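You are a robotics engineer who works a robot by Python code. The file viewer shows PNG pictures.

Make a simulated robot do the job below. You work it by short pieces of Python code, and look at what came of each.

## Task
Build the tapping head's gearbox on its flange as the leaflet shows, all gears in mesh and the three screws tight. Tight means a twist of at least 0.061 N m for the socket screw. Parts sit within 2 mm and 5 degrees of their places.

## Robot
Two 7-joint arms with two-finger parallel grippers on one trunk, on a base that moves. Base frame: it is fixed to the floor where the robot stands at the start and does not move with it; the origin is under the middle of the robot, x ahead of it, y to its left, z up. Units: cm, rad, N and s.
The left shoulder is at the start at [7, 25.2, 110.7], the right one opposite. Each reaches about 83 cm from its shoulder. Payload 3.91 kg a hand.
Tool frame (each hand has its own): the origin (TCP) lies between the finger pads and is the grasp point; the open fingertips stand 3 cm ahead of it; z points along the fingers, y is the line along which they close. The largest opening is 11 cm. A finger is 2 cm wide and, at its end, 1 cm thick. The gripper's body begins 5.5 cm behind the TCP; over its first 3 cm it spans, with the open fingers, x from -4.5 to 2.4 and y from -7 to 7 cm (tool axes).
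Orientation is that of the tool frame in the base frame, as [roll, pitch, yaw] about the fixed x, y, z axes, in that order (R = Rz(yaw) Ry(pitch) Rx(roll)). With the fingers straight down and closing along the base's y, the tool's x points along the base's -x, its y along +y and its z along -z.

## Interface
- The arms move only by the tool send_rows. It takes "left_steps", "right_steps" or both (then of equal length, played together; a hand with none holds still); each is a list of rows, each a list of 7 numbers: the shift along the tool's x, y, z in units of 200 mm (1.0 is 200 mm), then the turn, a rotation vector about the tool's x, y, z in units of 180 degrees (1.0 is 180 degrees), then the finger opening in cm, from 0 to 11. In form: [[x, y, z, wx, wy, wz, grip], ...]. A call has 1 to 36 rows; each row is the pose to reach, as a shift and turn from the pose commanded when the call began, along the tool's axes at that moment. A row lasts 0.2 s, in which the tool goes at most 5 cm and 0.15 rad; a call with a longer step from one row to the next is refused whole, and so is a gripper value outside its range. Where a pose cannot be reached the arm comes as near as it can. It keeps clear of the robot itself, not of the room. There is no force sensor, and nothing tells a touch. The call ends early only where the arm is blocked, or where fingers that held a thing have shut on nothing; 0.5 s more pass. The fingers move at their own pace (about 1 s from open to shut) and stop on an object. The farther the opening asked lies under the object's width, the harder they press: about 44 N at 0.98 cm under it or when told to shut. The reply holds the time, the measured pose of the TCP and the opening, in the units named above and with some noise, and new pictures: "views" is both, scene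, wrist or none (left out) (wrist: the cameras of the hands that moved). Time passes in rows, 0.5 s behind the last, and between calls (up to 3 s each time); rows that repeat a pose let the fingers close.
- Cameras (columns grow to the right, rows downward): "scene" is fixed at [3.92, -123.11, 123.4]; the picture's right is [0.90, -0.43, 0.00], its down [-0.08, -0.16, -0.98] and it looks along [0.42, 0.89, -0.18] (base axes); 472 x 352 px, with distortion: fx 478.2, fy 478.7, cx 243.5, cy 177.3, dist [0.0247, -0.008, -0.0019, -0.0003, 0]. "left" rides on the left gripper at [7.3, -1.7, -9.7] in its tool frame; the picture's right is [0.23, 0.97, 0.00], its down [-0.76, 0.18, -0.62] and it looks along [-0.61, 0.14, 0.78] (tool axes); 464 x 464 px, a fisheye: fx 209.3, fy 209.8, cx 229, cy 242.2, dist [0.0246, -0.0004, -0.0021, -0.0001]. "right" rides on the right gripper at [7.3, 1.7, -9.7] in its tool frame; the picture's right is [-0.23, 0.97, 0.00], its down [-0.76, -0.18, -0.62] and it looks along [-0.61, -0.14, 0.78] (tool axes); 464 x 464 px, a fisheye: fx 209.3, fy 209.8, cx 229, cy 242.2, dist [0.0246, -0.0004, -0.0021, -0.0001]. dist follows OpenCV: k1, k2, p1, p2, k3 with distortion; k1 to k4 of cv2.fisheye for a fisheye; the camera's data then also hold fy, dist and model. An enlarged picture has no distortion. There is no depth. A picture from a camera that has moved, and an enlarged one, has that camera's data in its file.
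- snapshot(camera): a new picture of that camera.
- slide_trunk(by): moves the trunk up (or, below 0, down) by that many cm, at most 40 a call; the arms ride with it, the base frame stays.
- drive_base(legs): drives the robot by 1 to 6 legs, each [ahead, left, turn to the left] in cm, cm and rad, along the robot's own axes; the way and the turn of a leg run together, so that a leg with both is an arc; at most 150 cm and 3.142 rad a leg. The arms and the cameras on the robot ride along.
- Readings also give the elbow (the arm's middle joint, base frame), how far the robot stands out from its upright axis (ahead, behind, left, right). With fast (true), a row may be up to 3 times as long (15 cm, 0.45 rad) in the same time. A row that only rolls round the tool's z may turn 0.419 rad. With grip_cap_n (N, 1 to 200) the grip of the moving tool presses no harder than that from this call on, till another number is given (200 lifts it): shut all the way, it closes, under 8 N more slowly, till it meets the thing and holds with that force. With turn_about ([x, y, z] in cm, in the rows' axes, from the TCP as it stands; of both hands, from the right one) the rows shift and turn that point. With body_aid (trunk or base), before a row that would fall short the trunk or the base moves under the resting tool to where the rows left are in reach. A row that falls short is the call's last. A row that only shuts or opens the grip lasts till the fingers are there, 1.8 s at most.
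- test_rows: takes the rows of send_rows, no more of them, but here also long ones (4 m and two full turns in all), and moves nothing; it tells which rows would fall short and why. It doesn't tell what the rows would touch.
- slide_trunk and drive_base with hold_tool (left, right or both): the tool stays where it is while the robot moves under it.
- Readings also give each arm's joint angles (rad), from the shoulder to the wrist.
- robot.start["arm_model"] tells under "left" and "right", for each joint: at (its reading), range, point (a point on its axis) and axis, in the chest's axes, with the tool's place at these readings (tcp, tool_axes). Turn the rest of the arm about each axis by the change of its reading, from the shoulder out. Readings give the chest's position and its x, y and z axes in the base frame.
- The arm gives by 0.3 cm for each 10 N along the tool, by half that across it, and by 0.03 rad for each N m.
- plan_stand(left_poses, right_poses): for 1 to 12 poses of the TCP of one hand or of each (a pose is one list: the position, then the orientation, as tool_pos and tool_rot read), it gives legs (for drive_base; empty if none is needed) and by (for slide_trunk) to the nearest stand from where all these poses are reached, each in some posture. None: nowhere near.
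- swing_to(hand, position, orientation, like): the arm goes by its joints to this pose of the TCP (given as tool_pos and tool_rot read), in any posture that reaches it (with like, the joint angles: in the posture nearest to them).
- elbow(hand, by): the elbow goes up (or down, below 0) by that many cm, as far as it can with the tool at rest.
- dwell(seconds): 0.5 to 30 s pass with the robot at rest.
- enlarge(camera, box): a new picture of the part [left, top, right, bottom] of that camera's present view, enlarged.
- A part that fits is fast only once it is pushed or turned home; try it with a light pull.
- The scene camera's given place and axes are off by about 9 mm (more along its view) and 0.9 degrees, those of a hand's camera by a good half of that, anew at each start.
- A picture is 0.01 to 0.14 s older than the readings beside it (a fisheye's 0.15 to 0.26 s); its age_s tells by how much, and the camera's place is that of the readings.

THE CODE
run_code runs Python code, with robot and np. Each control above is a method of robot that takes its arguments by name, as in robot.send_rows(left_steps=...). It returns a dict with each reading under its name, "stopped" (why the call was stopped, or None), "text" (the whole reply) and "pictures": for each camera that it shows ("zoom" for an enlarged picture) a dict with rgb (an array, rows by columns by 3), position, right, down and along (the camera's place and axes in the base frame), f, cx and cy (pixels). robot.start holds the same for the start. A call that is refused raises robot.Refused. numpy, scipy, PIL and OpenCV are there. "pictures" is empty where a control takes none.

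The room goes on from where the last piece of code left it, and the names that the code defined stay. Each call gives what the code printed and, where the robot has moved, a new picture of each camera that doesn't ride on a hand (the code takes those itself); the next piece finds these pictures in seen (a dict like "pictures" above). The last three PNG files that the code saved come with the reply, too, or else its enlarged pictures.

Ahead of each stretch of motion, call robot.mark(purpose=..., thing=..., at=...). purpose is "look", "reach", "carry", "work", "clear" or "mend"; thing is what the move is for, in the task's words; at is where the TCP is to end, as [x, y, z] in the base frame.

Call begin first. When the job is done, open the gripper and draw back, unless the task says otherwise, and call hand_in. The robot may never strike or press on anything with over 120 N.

Request:
begin()

```text
The code runs in /workdir/runs/start0.
time: 0.0
left_tool_pos: [43.13, 2.56, 115.22]
left_tool_rot: [3.141, 0.0, 3.14]
left_grip_width: 10.99
left_joint angles: [2.389, 0.241, -1.229, 1.613, -1.229, 1.957, -1.649]
left_elbow: [38.0, 30.36, 121.44]
right_tool_pos: [31.82, -29.22, 111.39]
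right_tool_rot: [3.141, -0.001, 3.141]
right_grip_width: 11.0
right_joint angles: [0.377, 2.119, 0.667, 2.29, 2.297, -1.546, 0.937]
right_elbow: [12.07, -52.58, 129.16]
trunk travel left (down, up): [-37.1, 14.3]
robot x, y, heading: [-0.26, 0.29, 0.003]
stands out: [48.2, 30.1, 37.3, 60.4]
chest position: [5.24, 0.03, 111.64]
chest axes: [[0.8725, 0.0, -0.4886], [0.0, 1.0, 0.0], [0.4886, 0.0, 0.8725]]
at 0 s; pictures: scene
```

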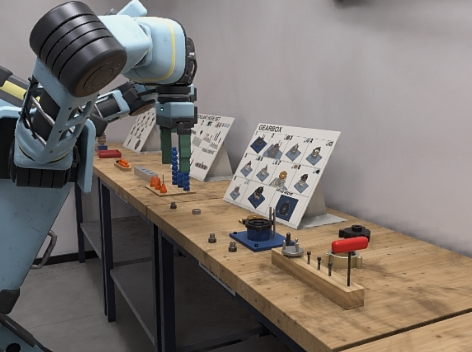

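```python
from PIL import Image
import json
def save(p,name,scale=1):
    im=Image.fromarray(np.asarray(p['rgb']).astype('uint8'))
    if scale!=1: im=im.resize((int(im.width*scale),int(im.height*scale)),Image.LANCZOS)
    im.save(name)
print({k:v for k,v in robot.start.items() if k not in('pictures',)})
r=robot.enlarge(camera='scene',box=[220,115,345,235]); z=r['pictures']['zoom']; save(z,'a.png'); print({k:v for k,v in z.items() if k!='rgb'},z['rgb'].shape)
r=robot.snapshot(camera='left'); save(r['pictures']['left'],'b.png',2)
r=robot.snapshot(camera='right'); save(r['pictures']['right'],'c.png',2)
print({k:v for k,v in r['pictures']['right'].items() if k!='rgb'})
```

```text
{'stopped': None, 'text': 'time: 0.0\nleft_tool_pos: [43.13, 2.56, 115.22]\nleft_tool_rot: [3.141, 0.0, 3.14]\nleft_grip_width: 10.99\nleft_joint angles: [2.389, 0.241, -1.229, 1.613, -1.229, 1.957, -1.649]\nleft_elbow: [38.0, 30.36, 121.44]\nright_tool_pos: [31.82, -29.22, 111.39]\nright_tool_rot: [3.141, -0.001, 3.141]\nright_grip_width: 11.0\nright_joint angles: [0.377, 2.119, 0.667, 2.29, 2.297, -1.546, 0.937]\nright_elbow: [12.07, -52.58, 129.16]\ntrunk travel left (down, up): [-37.1, 14.3]\nrobot x, y, heading: [-0.26, 0.29, 0.003]\nstands out: [48.2, 30.1, 37.3, 60.4]\nchest position: [5.24, 0.03, 111.64]\nchest axes: [[0.8725, 0.0, -0.4886], [0.0, 1.0, 0.0], [0.4886, 0.0, 0.8725]]', 'time': 0.0, 'left_tool_pos': [43.13, 2.56, 115.22], 'left_tool_rot': [3.141, 0.0, 3.14], 'left_grip_width': 10.99, 'left_joint angles': [2.389, 0.241, -1.229, 1.613, -1.229, 1.957, -1.649], 'left_elbow': [38.0, 30.36, 121.44], 'right_tool_pos': [31.82, -29.22, 111.39], 'right_tool_rot': [3.141, -0.001, 3.141], 'right_grip_width': 11.0, 'right_joint angles': [0.377, 2.119, 0.667, 2.29, 2.297, -1.546, 0.937], 'right_elbow':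 [12.07, -52.58, 129.16], 'trunk travel left (down, up)': [-37.1, 14.3], 'robot x, y, heading': [-0.26, 0.29, 0.003], 'stands out': [48.2, 30.1, 37.3, 60.4], 'chest position': [5.24, 0.03, 111.64], 'chest axes': [[0.8725, 0.0, -0.4886], [0.0, 1.0, 0.0], [0.4886, 0.0, 0.8725]], 'arm_model': {'left': {'at': [2.39005, 0.2412, -1.22784, 1.61251, -1.22871, 1.95617, -1.64986], 'range': [[-1.15192, 2.96706], [-0.40143, 2.56563], [-2.56563, 2.56563], [0.03491, 2.51327], [-2.86234, 2.86234], [-2.00713, 2.00713], [-3.00197, 3.00197]], 'point': [[2.0, 18.2, 0.0], [2.0, 25.2, 0.0], [8.62, 27.59, 7.08], [23.79, 30.41, 24.79], [24.59, 21.93, 30.55], [22.09, 2.63, 38.15], [24.78, 2.63, 33.35]], 'axis': [[0.0, -1.0, 0.0], [-0.7306, 0.0, 0.6828], [-0.663, -0.2389, -0.7095], [0.7429, -0.3265, -0.5843], [0.1196, 0.9237, -0.3641], [0.8697, 0.0795, 0.4872], [-0.4888, 0.0002, 0.8724]], 'slides': [False, False, False, False, False, False, False], 'tcp': [31.38, 2.63, 21.58], 'tool_axes': [[-0.8724, -0.0005, -0.4888], [-0.0004, 1.0, -0.0004], [0.4888, -0.0002, -0.8724]]}, 'right': {'at': [0.37664, 2.11848, 0.66759, 2.29005, 2.29703, -1.54566, 0.93759], 'range': [[-1.15192, 2.96706], [-0.40143, 2.56563], [-2.56563, 2.56563], [0.03491, 2.51327], [-2.86234, 2.86234], [-2.00713, 2.00713], [-3.00197, 3.00197]], 'point': [[2.0, -18.2, 0.0], [2.0, -25.2, 0.0], [0.09, -33.72, 4.83], [-2.77, -52.64, 18.46], [3.07, -46.02, 23.73], [14.12, -29.21, 29.32], [16.81, -29.21, 24.53]], 'axis': [[0.0, -1.0, 0.0], [-0.9299, 0.0, -0.3678], [-0.1915, -0.8537, 0.4843], [-0.8222, 0.409, 0.3958], [0.5294, 0.805, 0.268], [0.7023, -0.593, 0.3939], [0.4891, -0.0002, -0.8722]], 'slides': [False, False, False, False, False, False, False], 'tcp': [23.42, -29.21, 12.75], 'tool_axes': [[-0.8722, 0.0015, -0.4891], [0.0014, 1.0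, 0.0006], [0.4891, -0.0002, -0.8722]]}}}
{'position': array([   3.92, -123.11,  123.4 ]), 'right': array([ 0.9029, -0.4298,  0.    ]), 'down': array([-0.0774, -0.1627, -0.9836]), 'along': array([ 0.4228,  0.8881, -0.1802]), 'f': 1400.4, 'cx': 121.8, 'cy': 181.8, 'age_s': 0.031} (351, 472, 3)
{'position': array([ 24.62, -27.45, 121.12]), 'right': array([2.301e-01, 9.732e-01, 3.000e-04]), 'down': array([ 0.7605, -0.1799,  0.624 ]), 'along': array([ 0.6073, -0.1433, -0.7814]), 'f': 209.3, 'cx': 229.0, 'cy': 242.2, 'fy': 209.8, 'dist': array([ 0.0246, -0.0004, -0.0021, -0.0001]), 'model': 'fisheye', 'age_s': 0.189}
at 0 s; pictures: a.png, b.png, c.png
```

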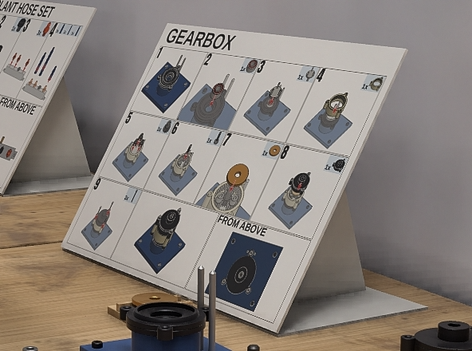

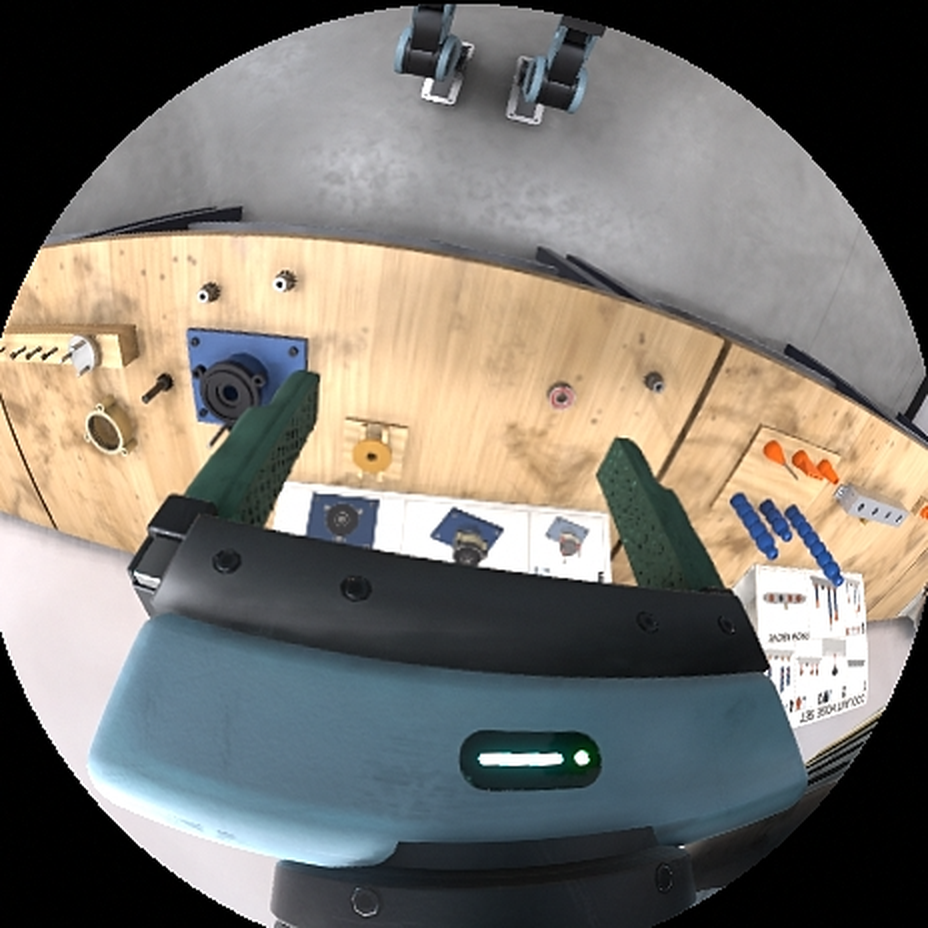

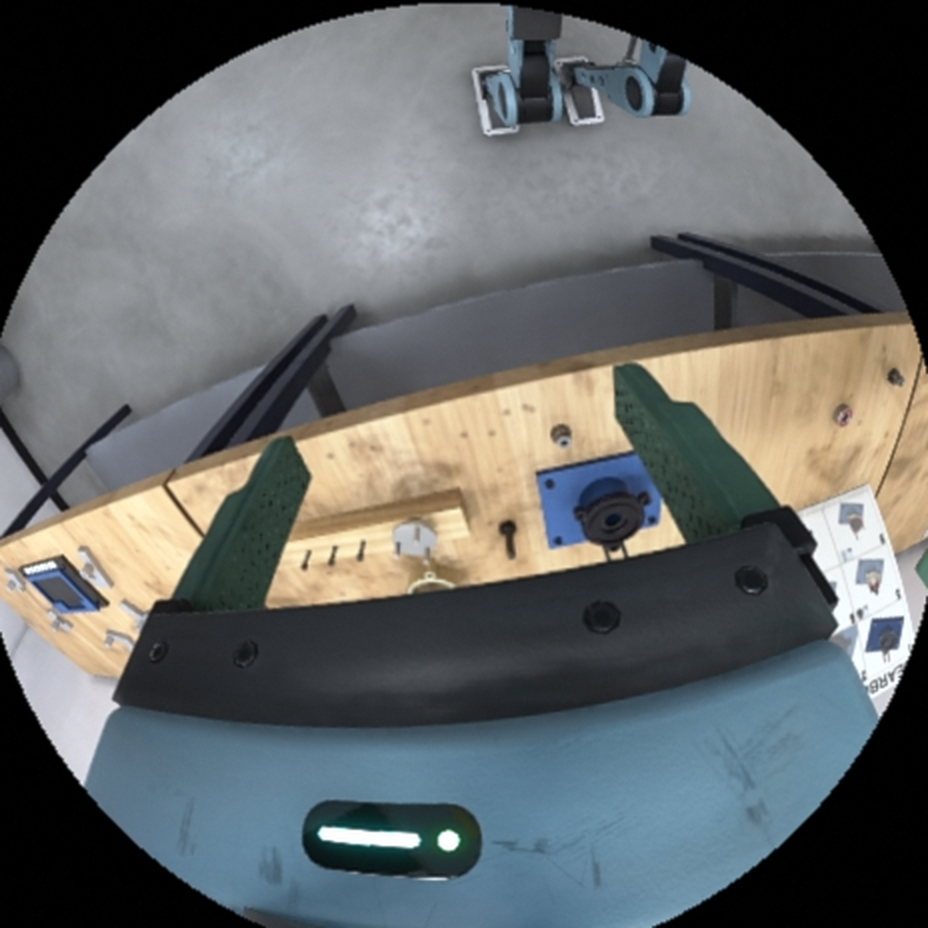

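```python
def zoom(cam,box,name=None,scale=2):
    r=robot.enlarge(camera=cam,box=[float(b) for b in box]); z=r['pictures']['zoom']
    if name: save(z,name,scale)
    return z
z1=zoom('scene',[245,120,305,165],'a.png',3)
z2=zoom('scene',[282,127,342,172],'b.png',3)
z3=zoom('scene',[230,148,290,193],'c.png',3)
print(z1['f'],z1['rgb'].shape)
```

```text
3734.2 (351, 472, 3)
at 0 s; pictures: a.png, b.png, c.png
```

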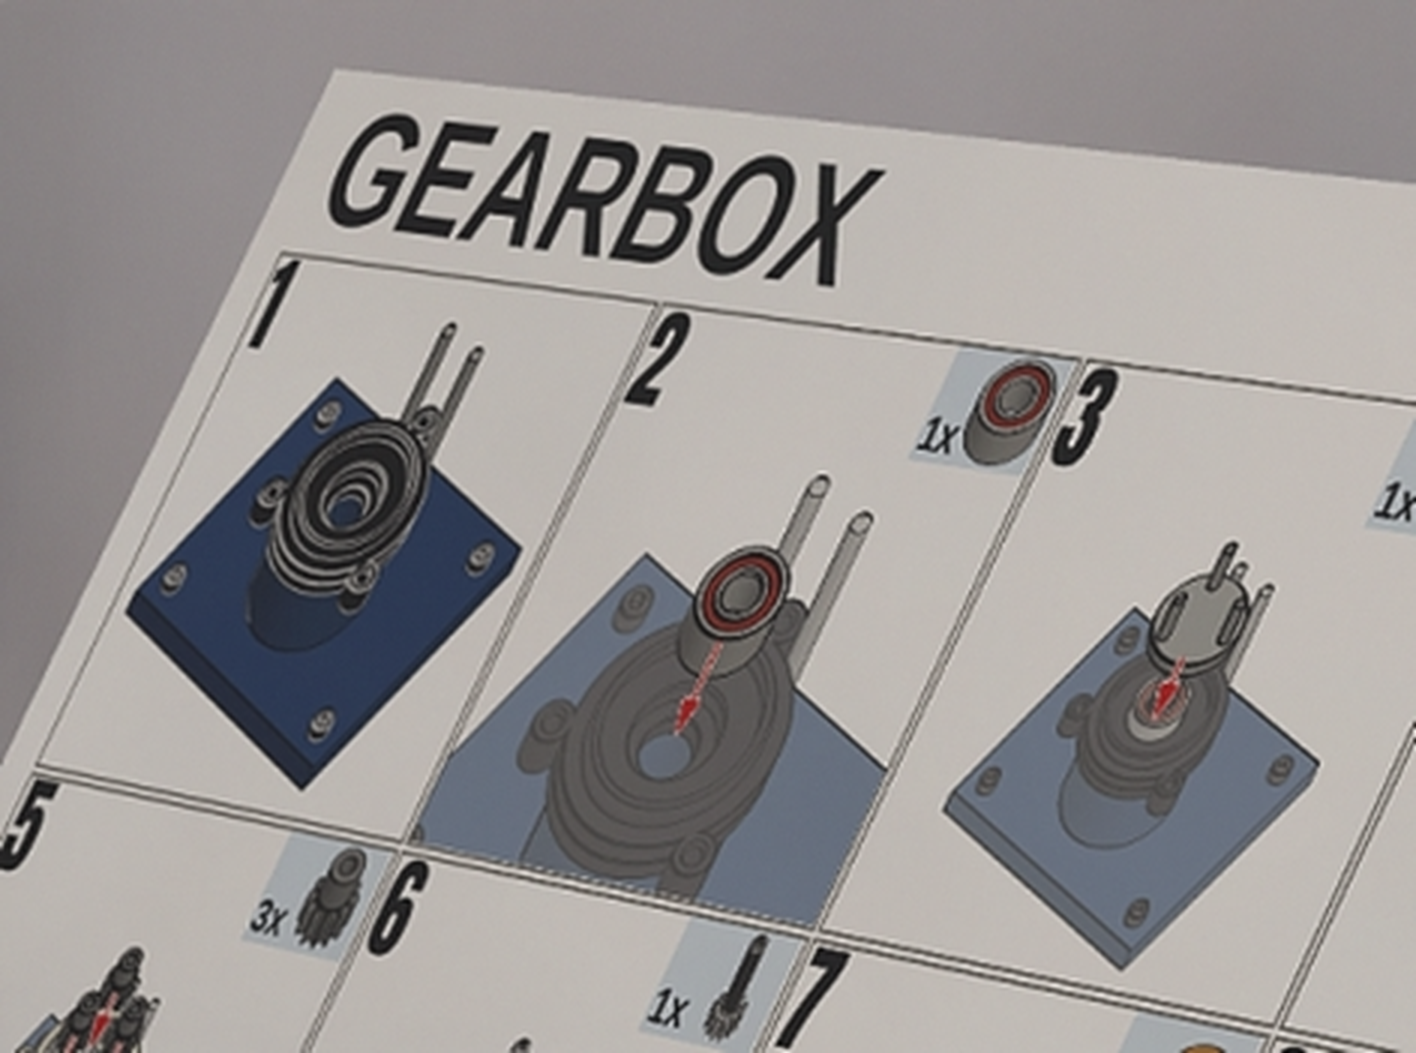

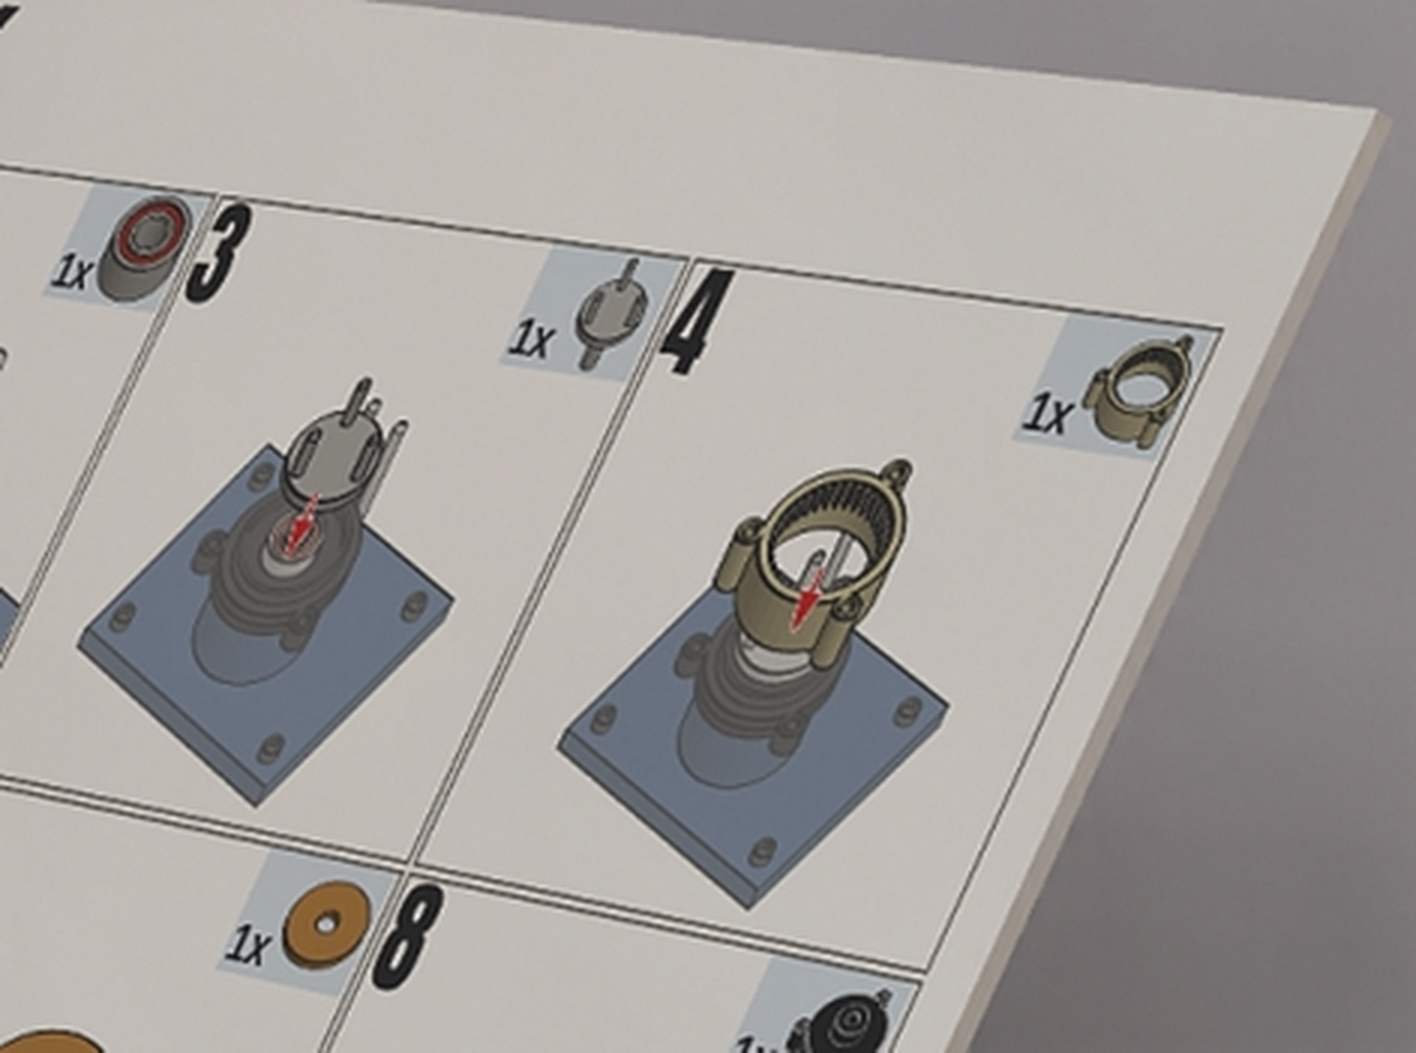

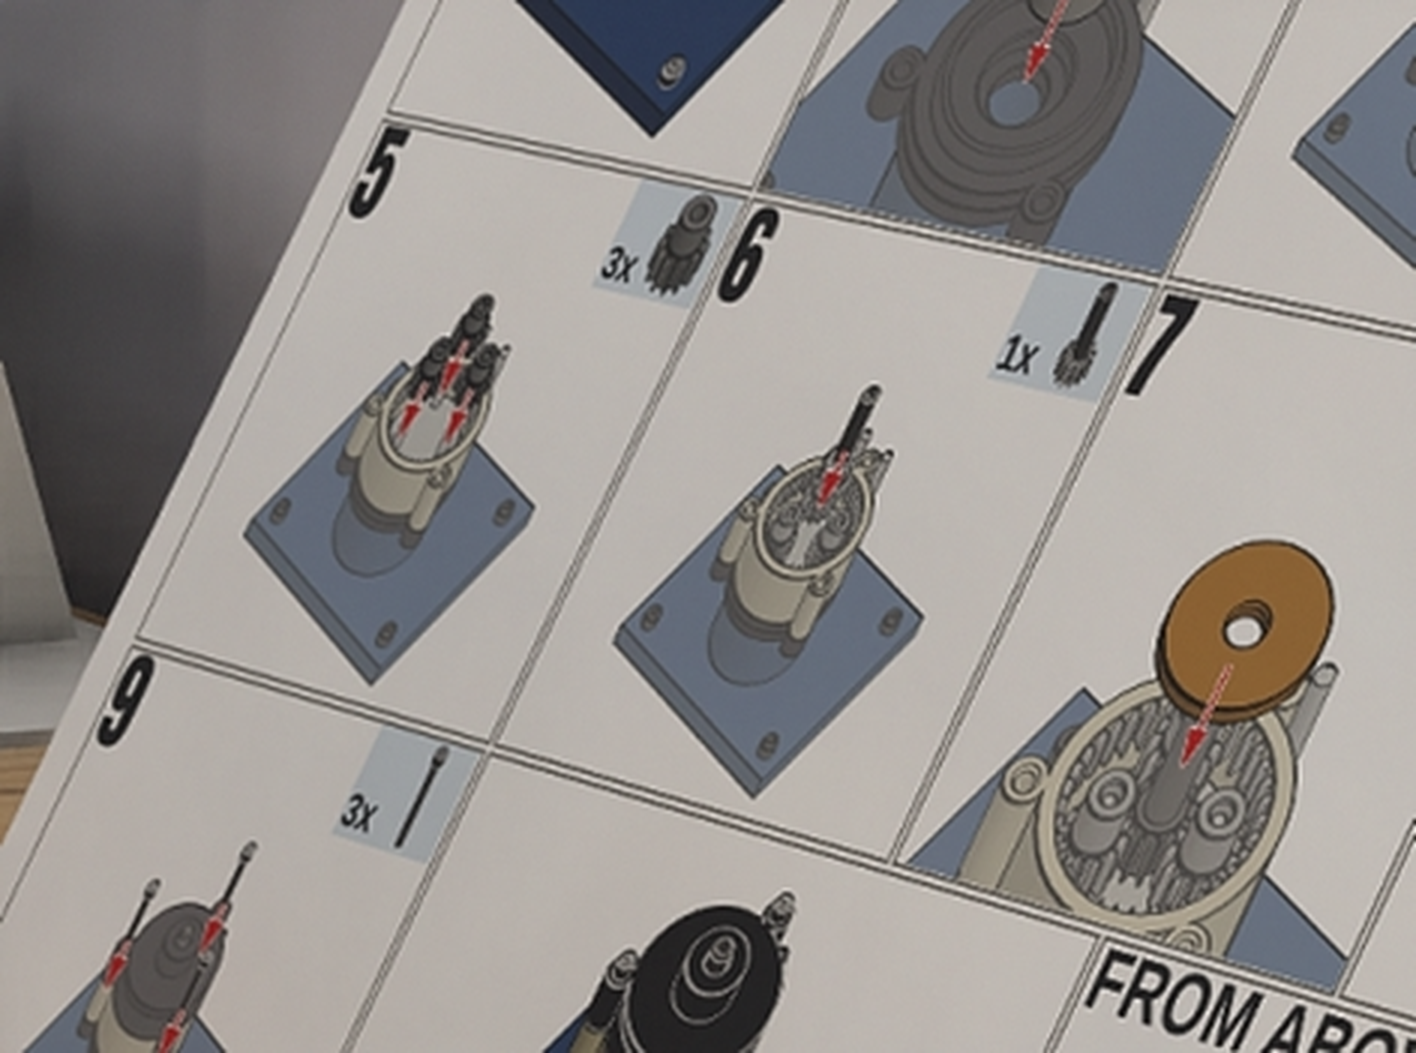

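```python
z4=zoom('scene',[268,160,328,205],'a.png',3)
z5=zoom('scene',[220,174,280,219],'b.png',3)
z6=zoom('scene',[256,186,316,231],'c.png',3)
```

```text
at 0 s; pictures: a.png, b.png, c.png
```

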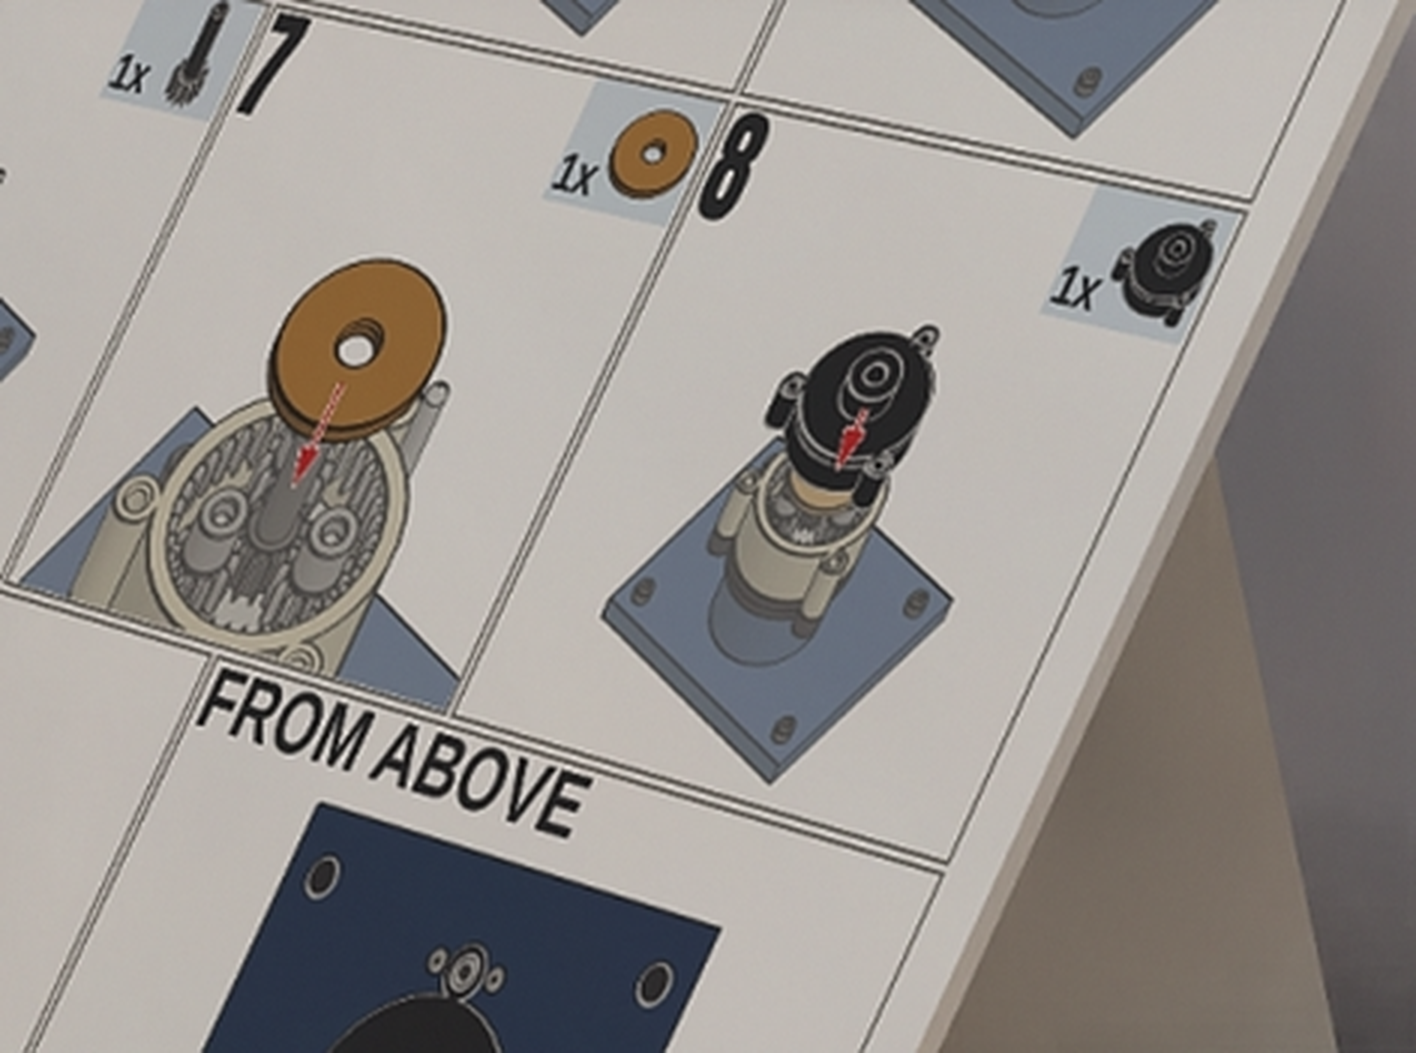

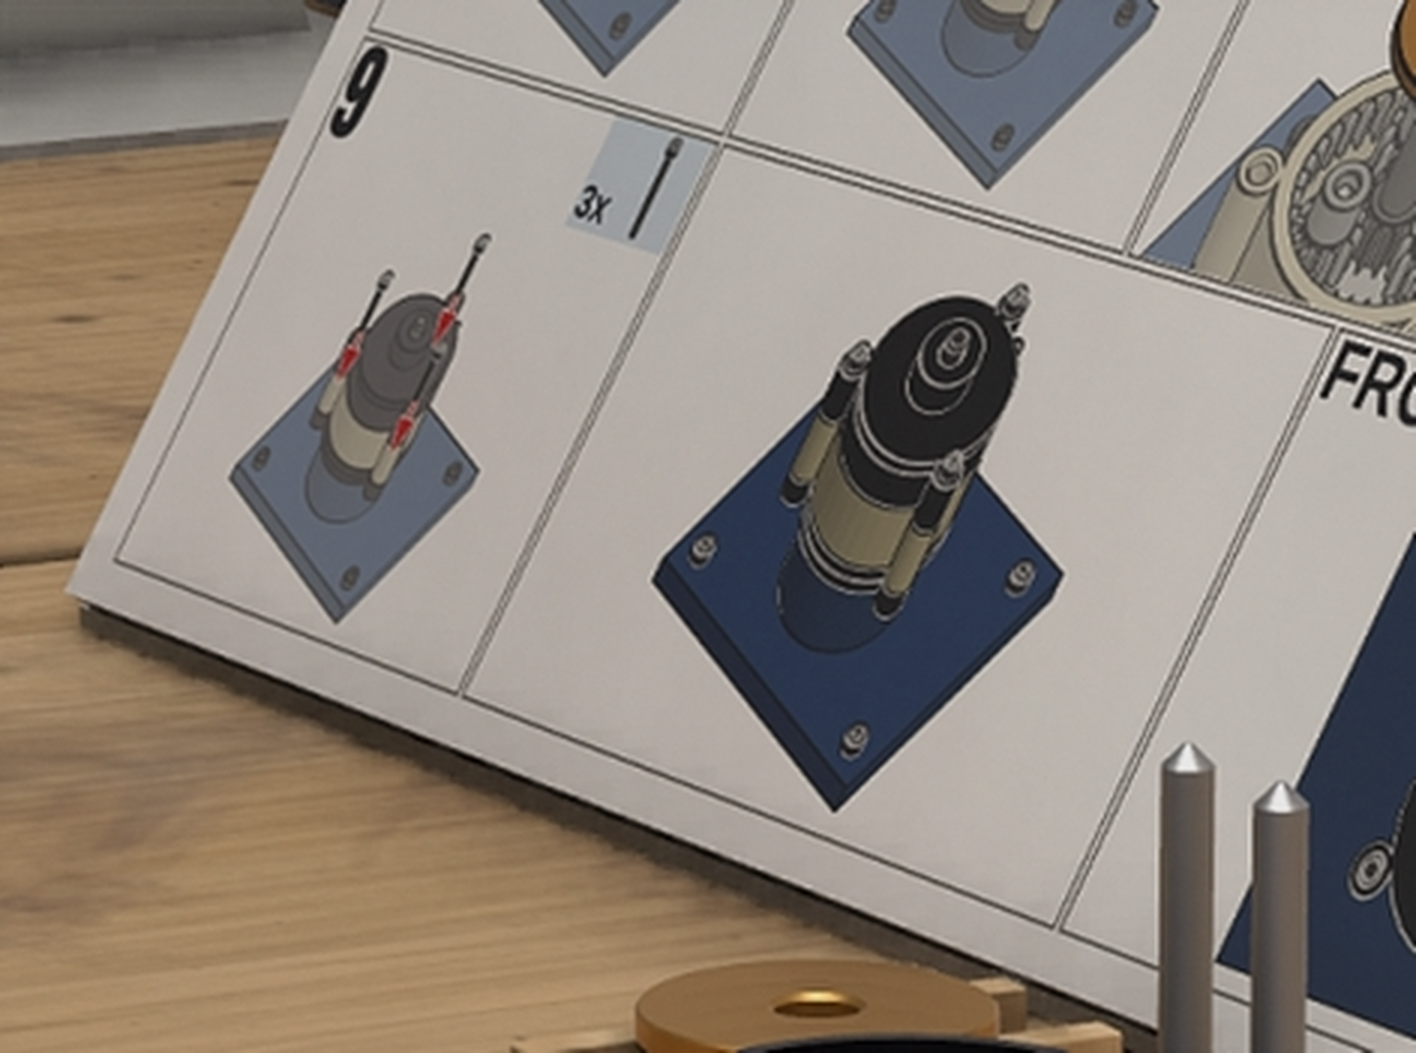

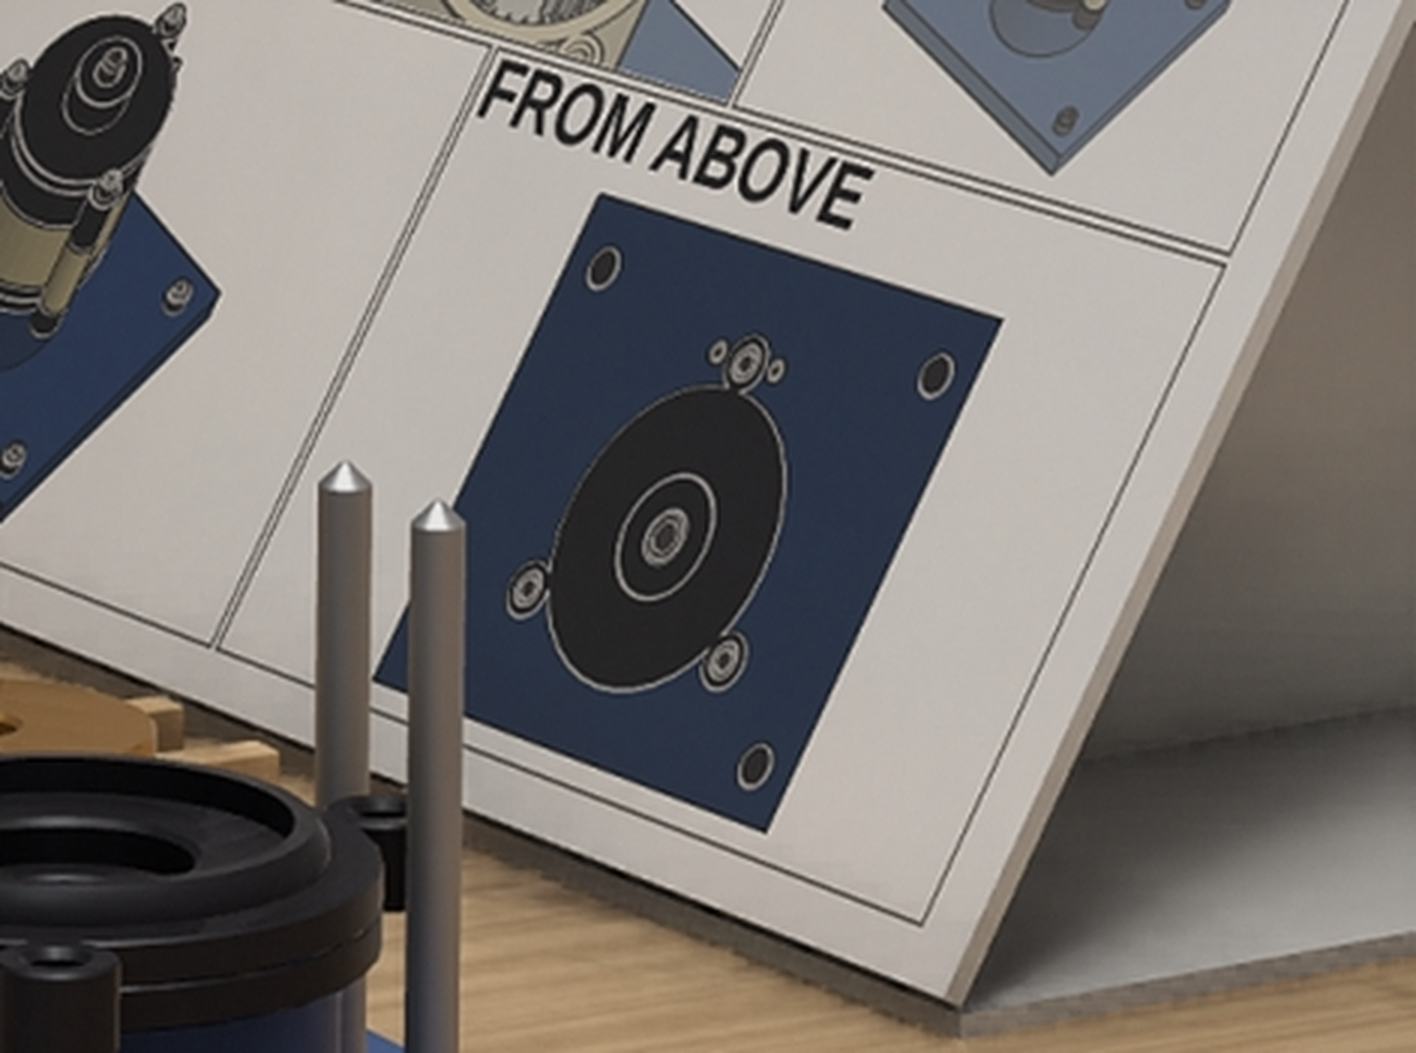

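```python
s1=zoom('scene',[222,200,292,252],'a.png',3)
s2=zoom('scene',[268,222,378,312],'b.png',3)
s3=zoom('scene',[160,190,250,258],'c.png',3)
```

```text
at 0 s; pictures: a.png, b.png, c.png
```

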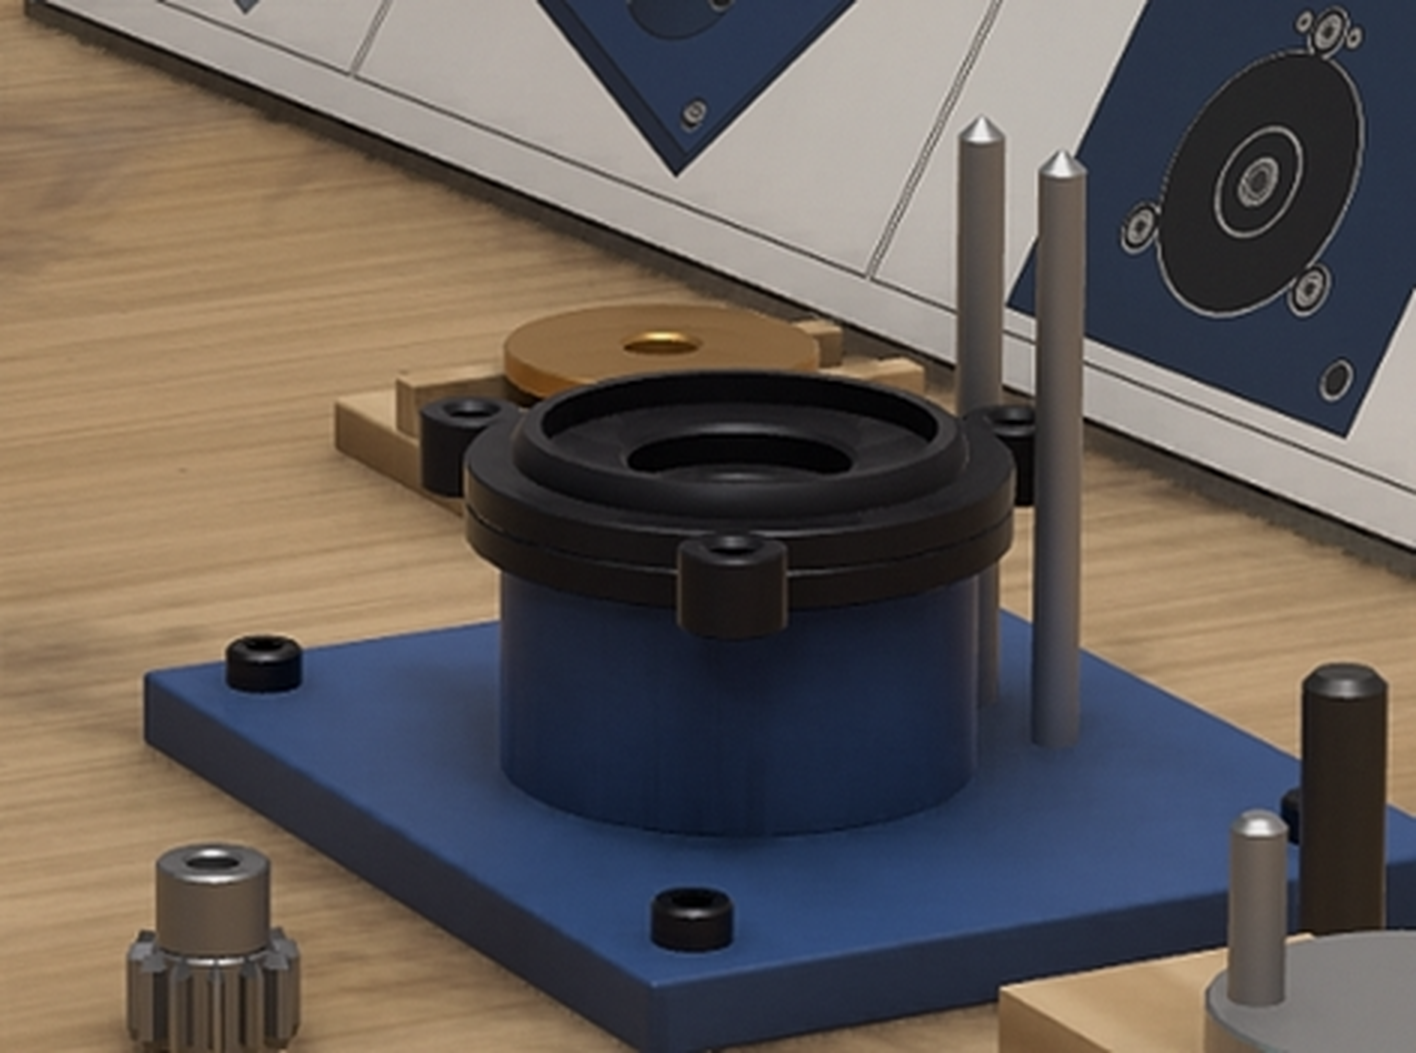

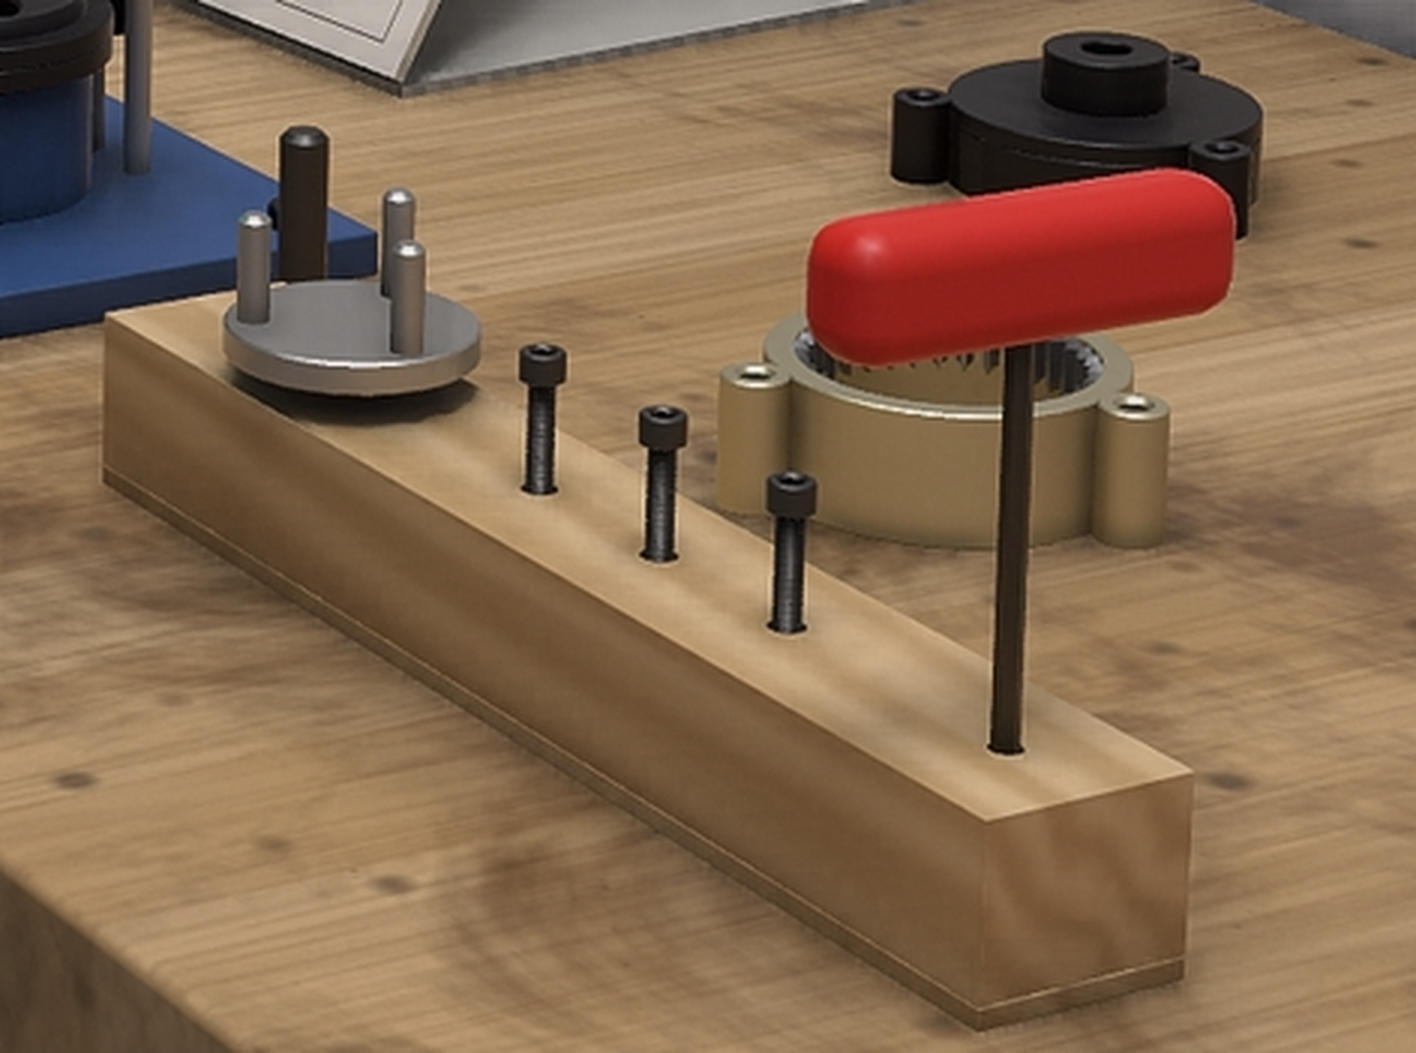

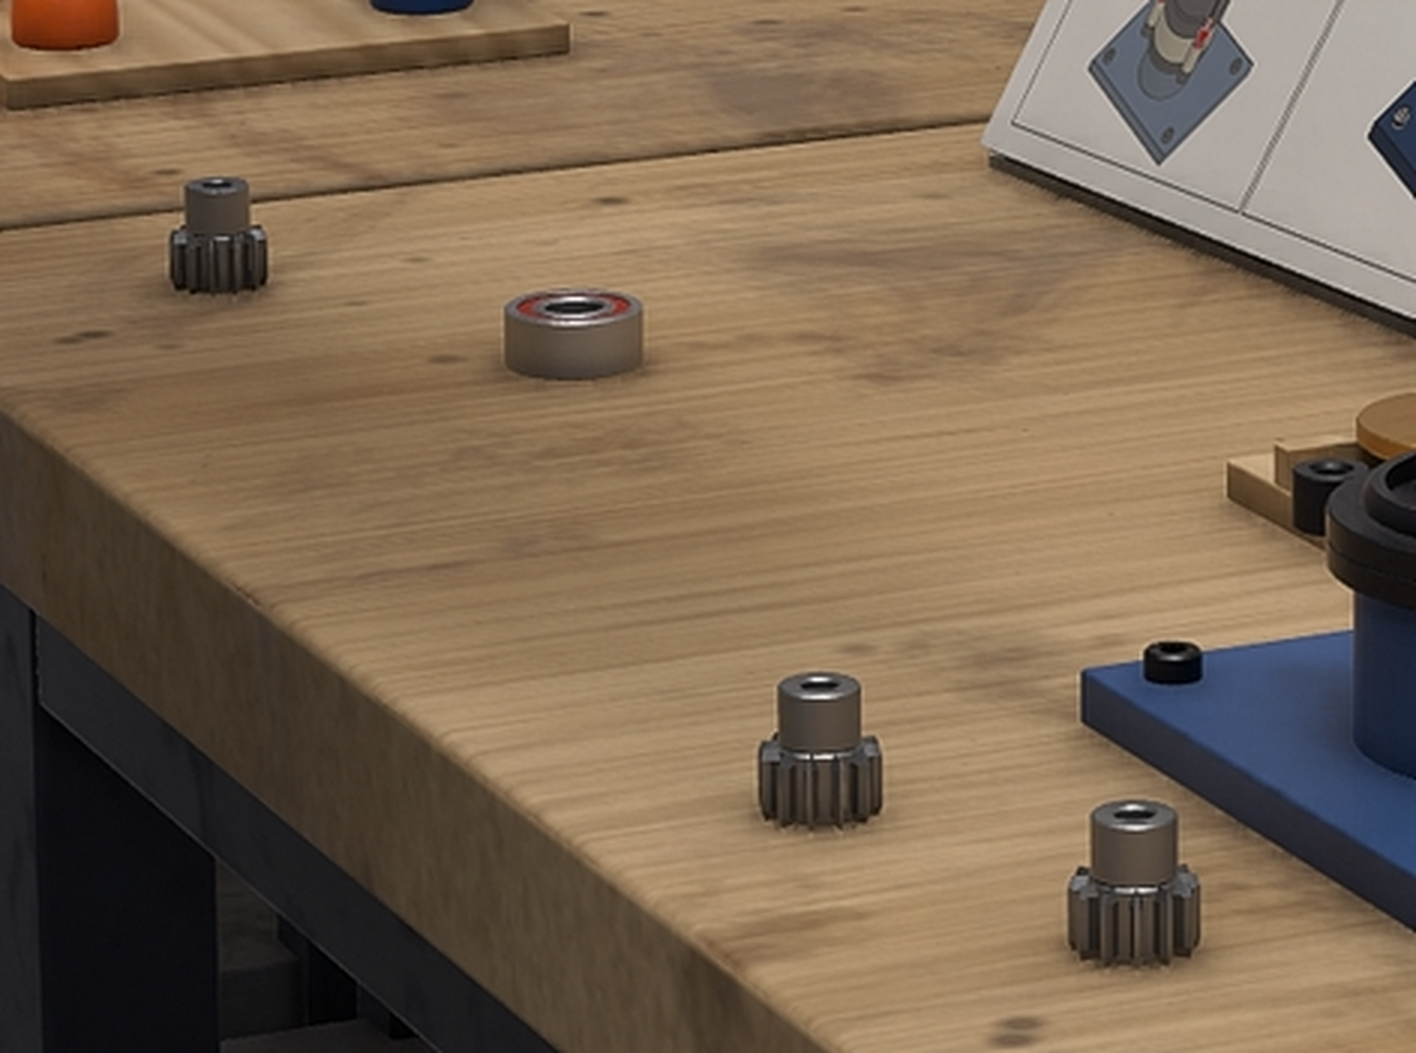

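```python
l1=zoom('left',[85,155,165,235],'a.png',2)
l2=zoom('left',[0,150,90,240],'b.png',2)
l3=zoom('left',[260,160,340,240],'c.png',2)
for z in (l1,l2,l3): print({k:v for k,v in z.items() if k!='rgb'},z['rgb'].shape)
r=robot.snapshot(camera='left'); print(r['text']); print({k:v for k,v in r['pictures']['left'].items() if k!='rgb'})
r=robot.snapshot(camera='left'); print(r['text']); print({k:v for k,v in r['pictures']['left'].items() if k!='rgb'})
print(r.keys())
```

```text
{'position': array([ 35.9 ,   1.04, 124.72]), 'right': array([-0.2267,  0.9739,  0.0012]), 'down': array([0.7623, 0.1767, 0.6226]), 'along': array([ 0.6063,  0.1421, -0.7825]), 'f': 839.7, 'cx': 728.3, 'cy': 466.7, 'age_s': 0.156} (464, 464, 3)
{'position': array([ 35.9 ,   1.04, 124.72]), 'right': array([-0.2267,  0.9739,  0.0012]), 'down': array([0.7623, 0.1767, 0.6226]), 'along': array([ 0.6063,  0.1421, -0.7825]), 'f': 217.6, 'cx': 466.5, 'cy': 466.5, 'age_s': 0.156} (464, 464, 3)
{'position': array([ 35.9 ,   1.04, 124.72]), 'right': array([-0.2267,  0.9739,  0.0012]), 'down': array([0.7623, 0.1767, 0.6226]), 'along': array([ 0.6063,  0.1421, -0.7825]), 'f': 996.9, 'cx': -149.0, 'cy': 463.2, 'age_s': 0.156} (464, 464, 3)
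taken
{'position': array([ 35.9 ,   1.04, 124.72]), 'right': array([-0.2267,  0.9739,  0.0012]), 'down': array([0.7623, 0.1767, 0.6226]), 'along': array([ 0.6063,  0.1421, -0.7825]), 'f': 209.3, 'cx': 229.0, 'cy': 242.2, 'fy': 209.8, 'dist': array([ 0.0246, -0.0004, -0.0021, -0.0001]), 'model': 'fisheye', 'age_s': 0.156}
taken
{'position': array([ 35.9 ,   1.04, 124.72]), 'right': array([-0.2267,  0.9739,  0.0012]), 'down': array([0.7623, 0.1767, 0.6226]), 'along': array([ 0.6063,  0.1421, -0.7825]), 'f': 209.3, 'cx': 229.0, 'cy': 242.2, 'fy': 209.8, 'dist': array([ 0.0246, -0.0004, -0.0021, -0.0001]), 'model': 'fisheye', 'age_s': 0.156}
dict_keys(['stopped', 'text', 'taken', 'pictures'])
at 0 s; pictures: a.png, b.png, c.png
```

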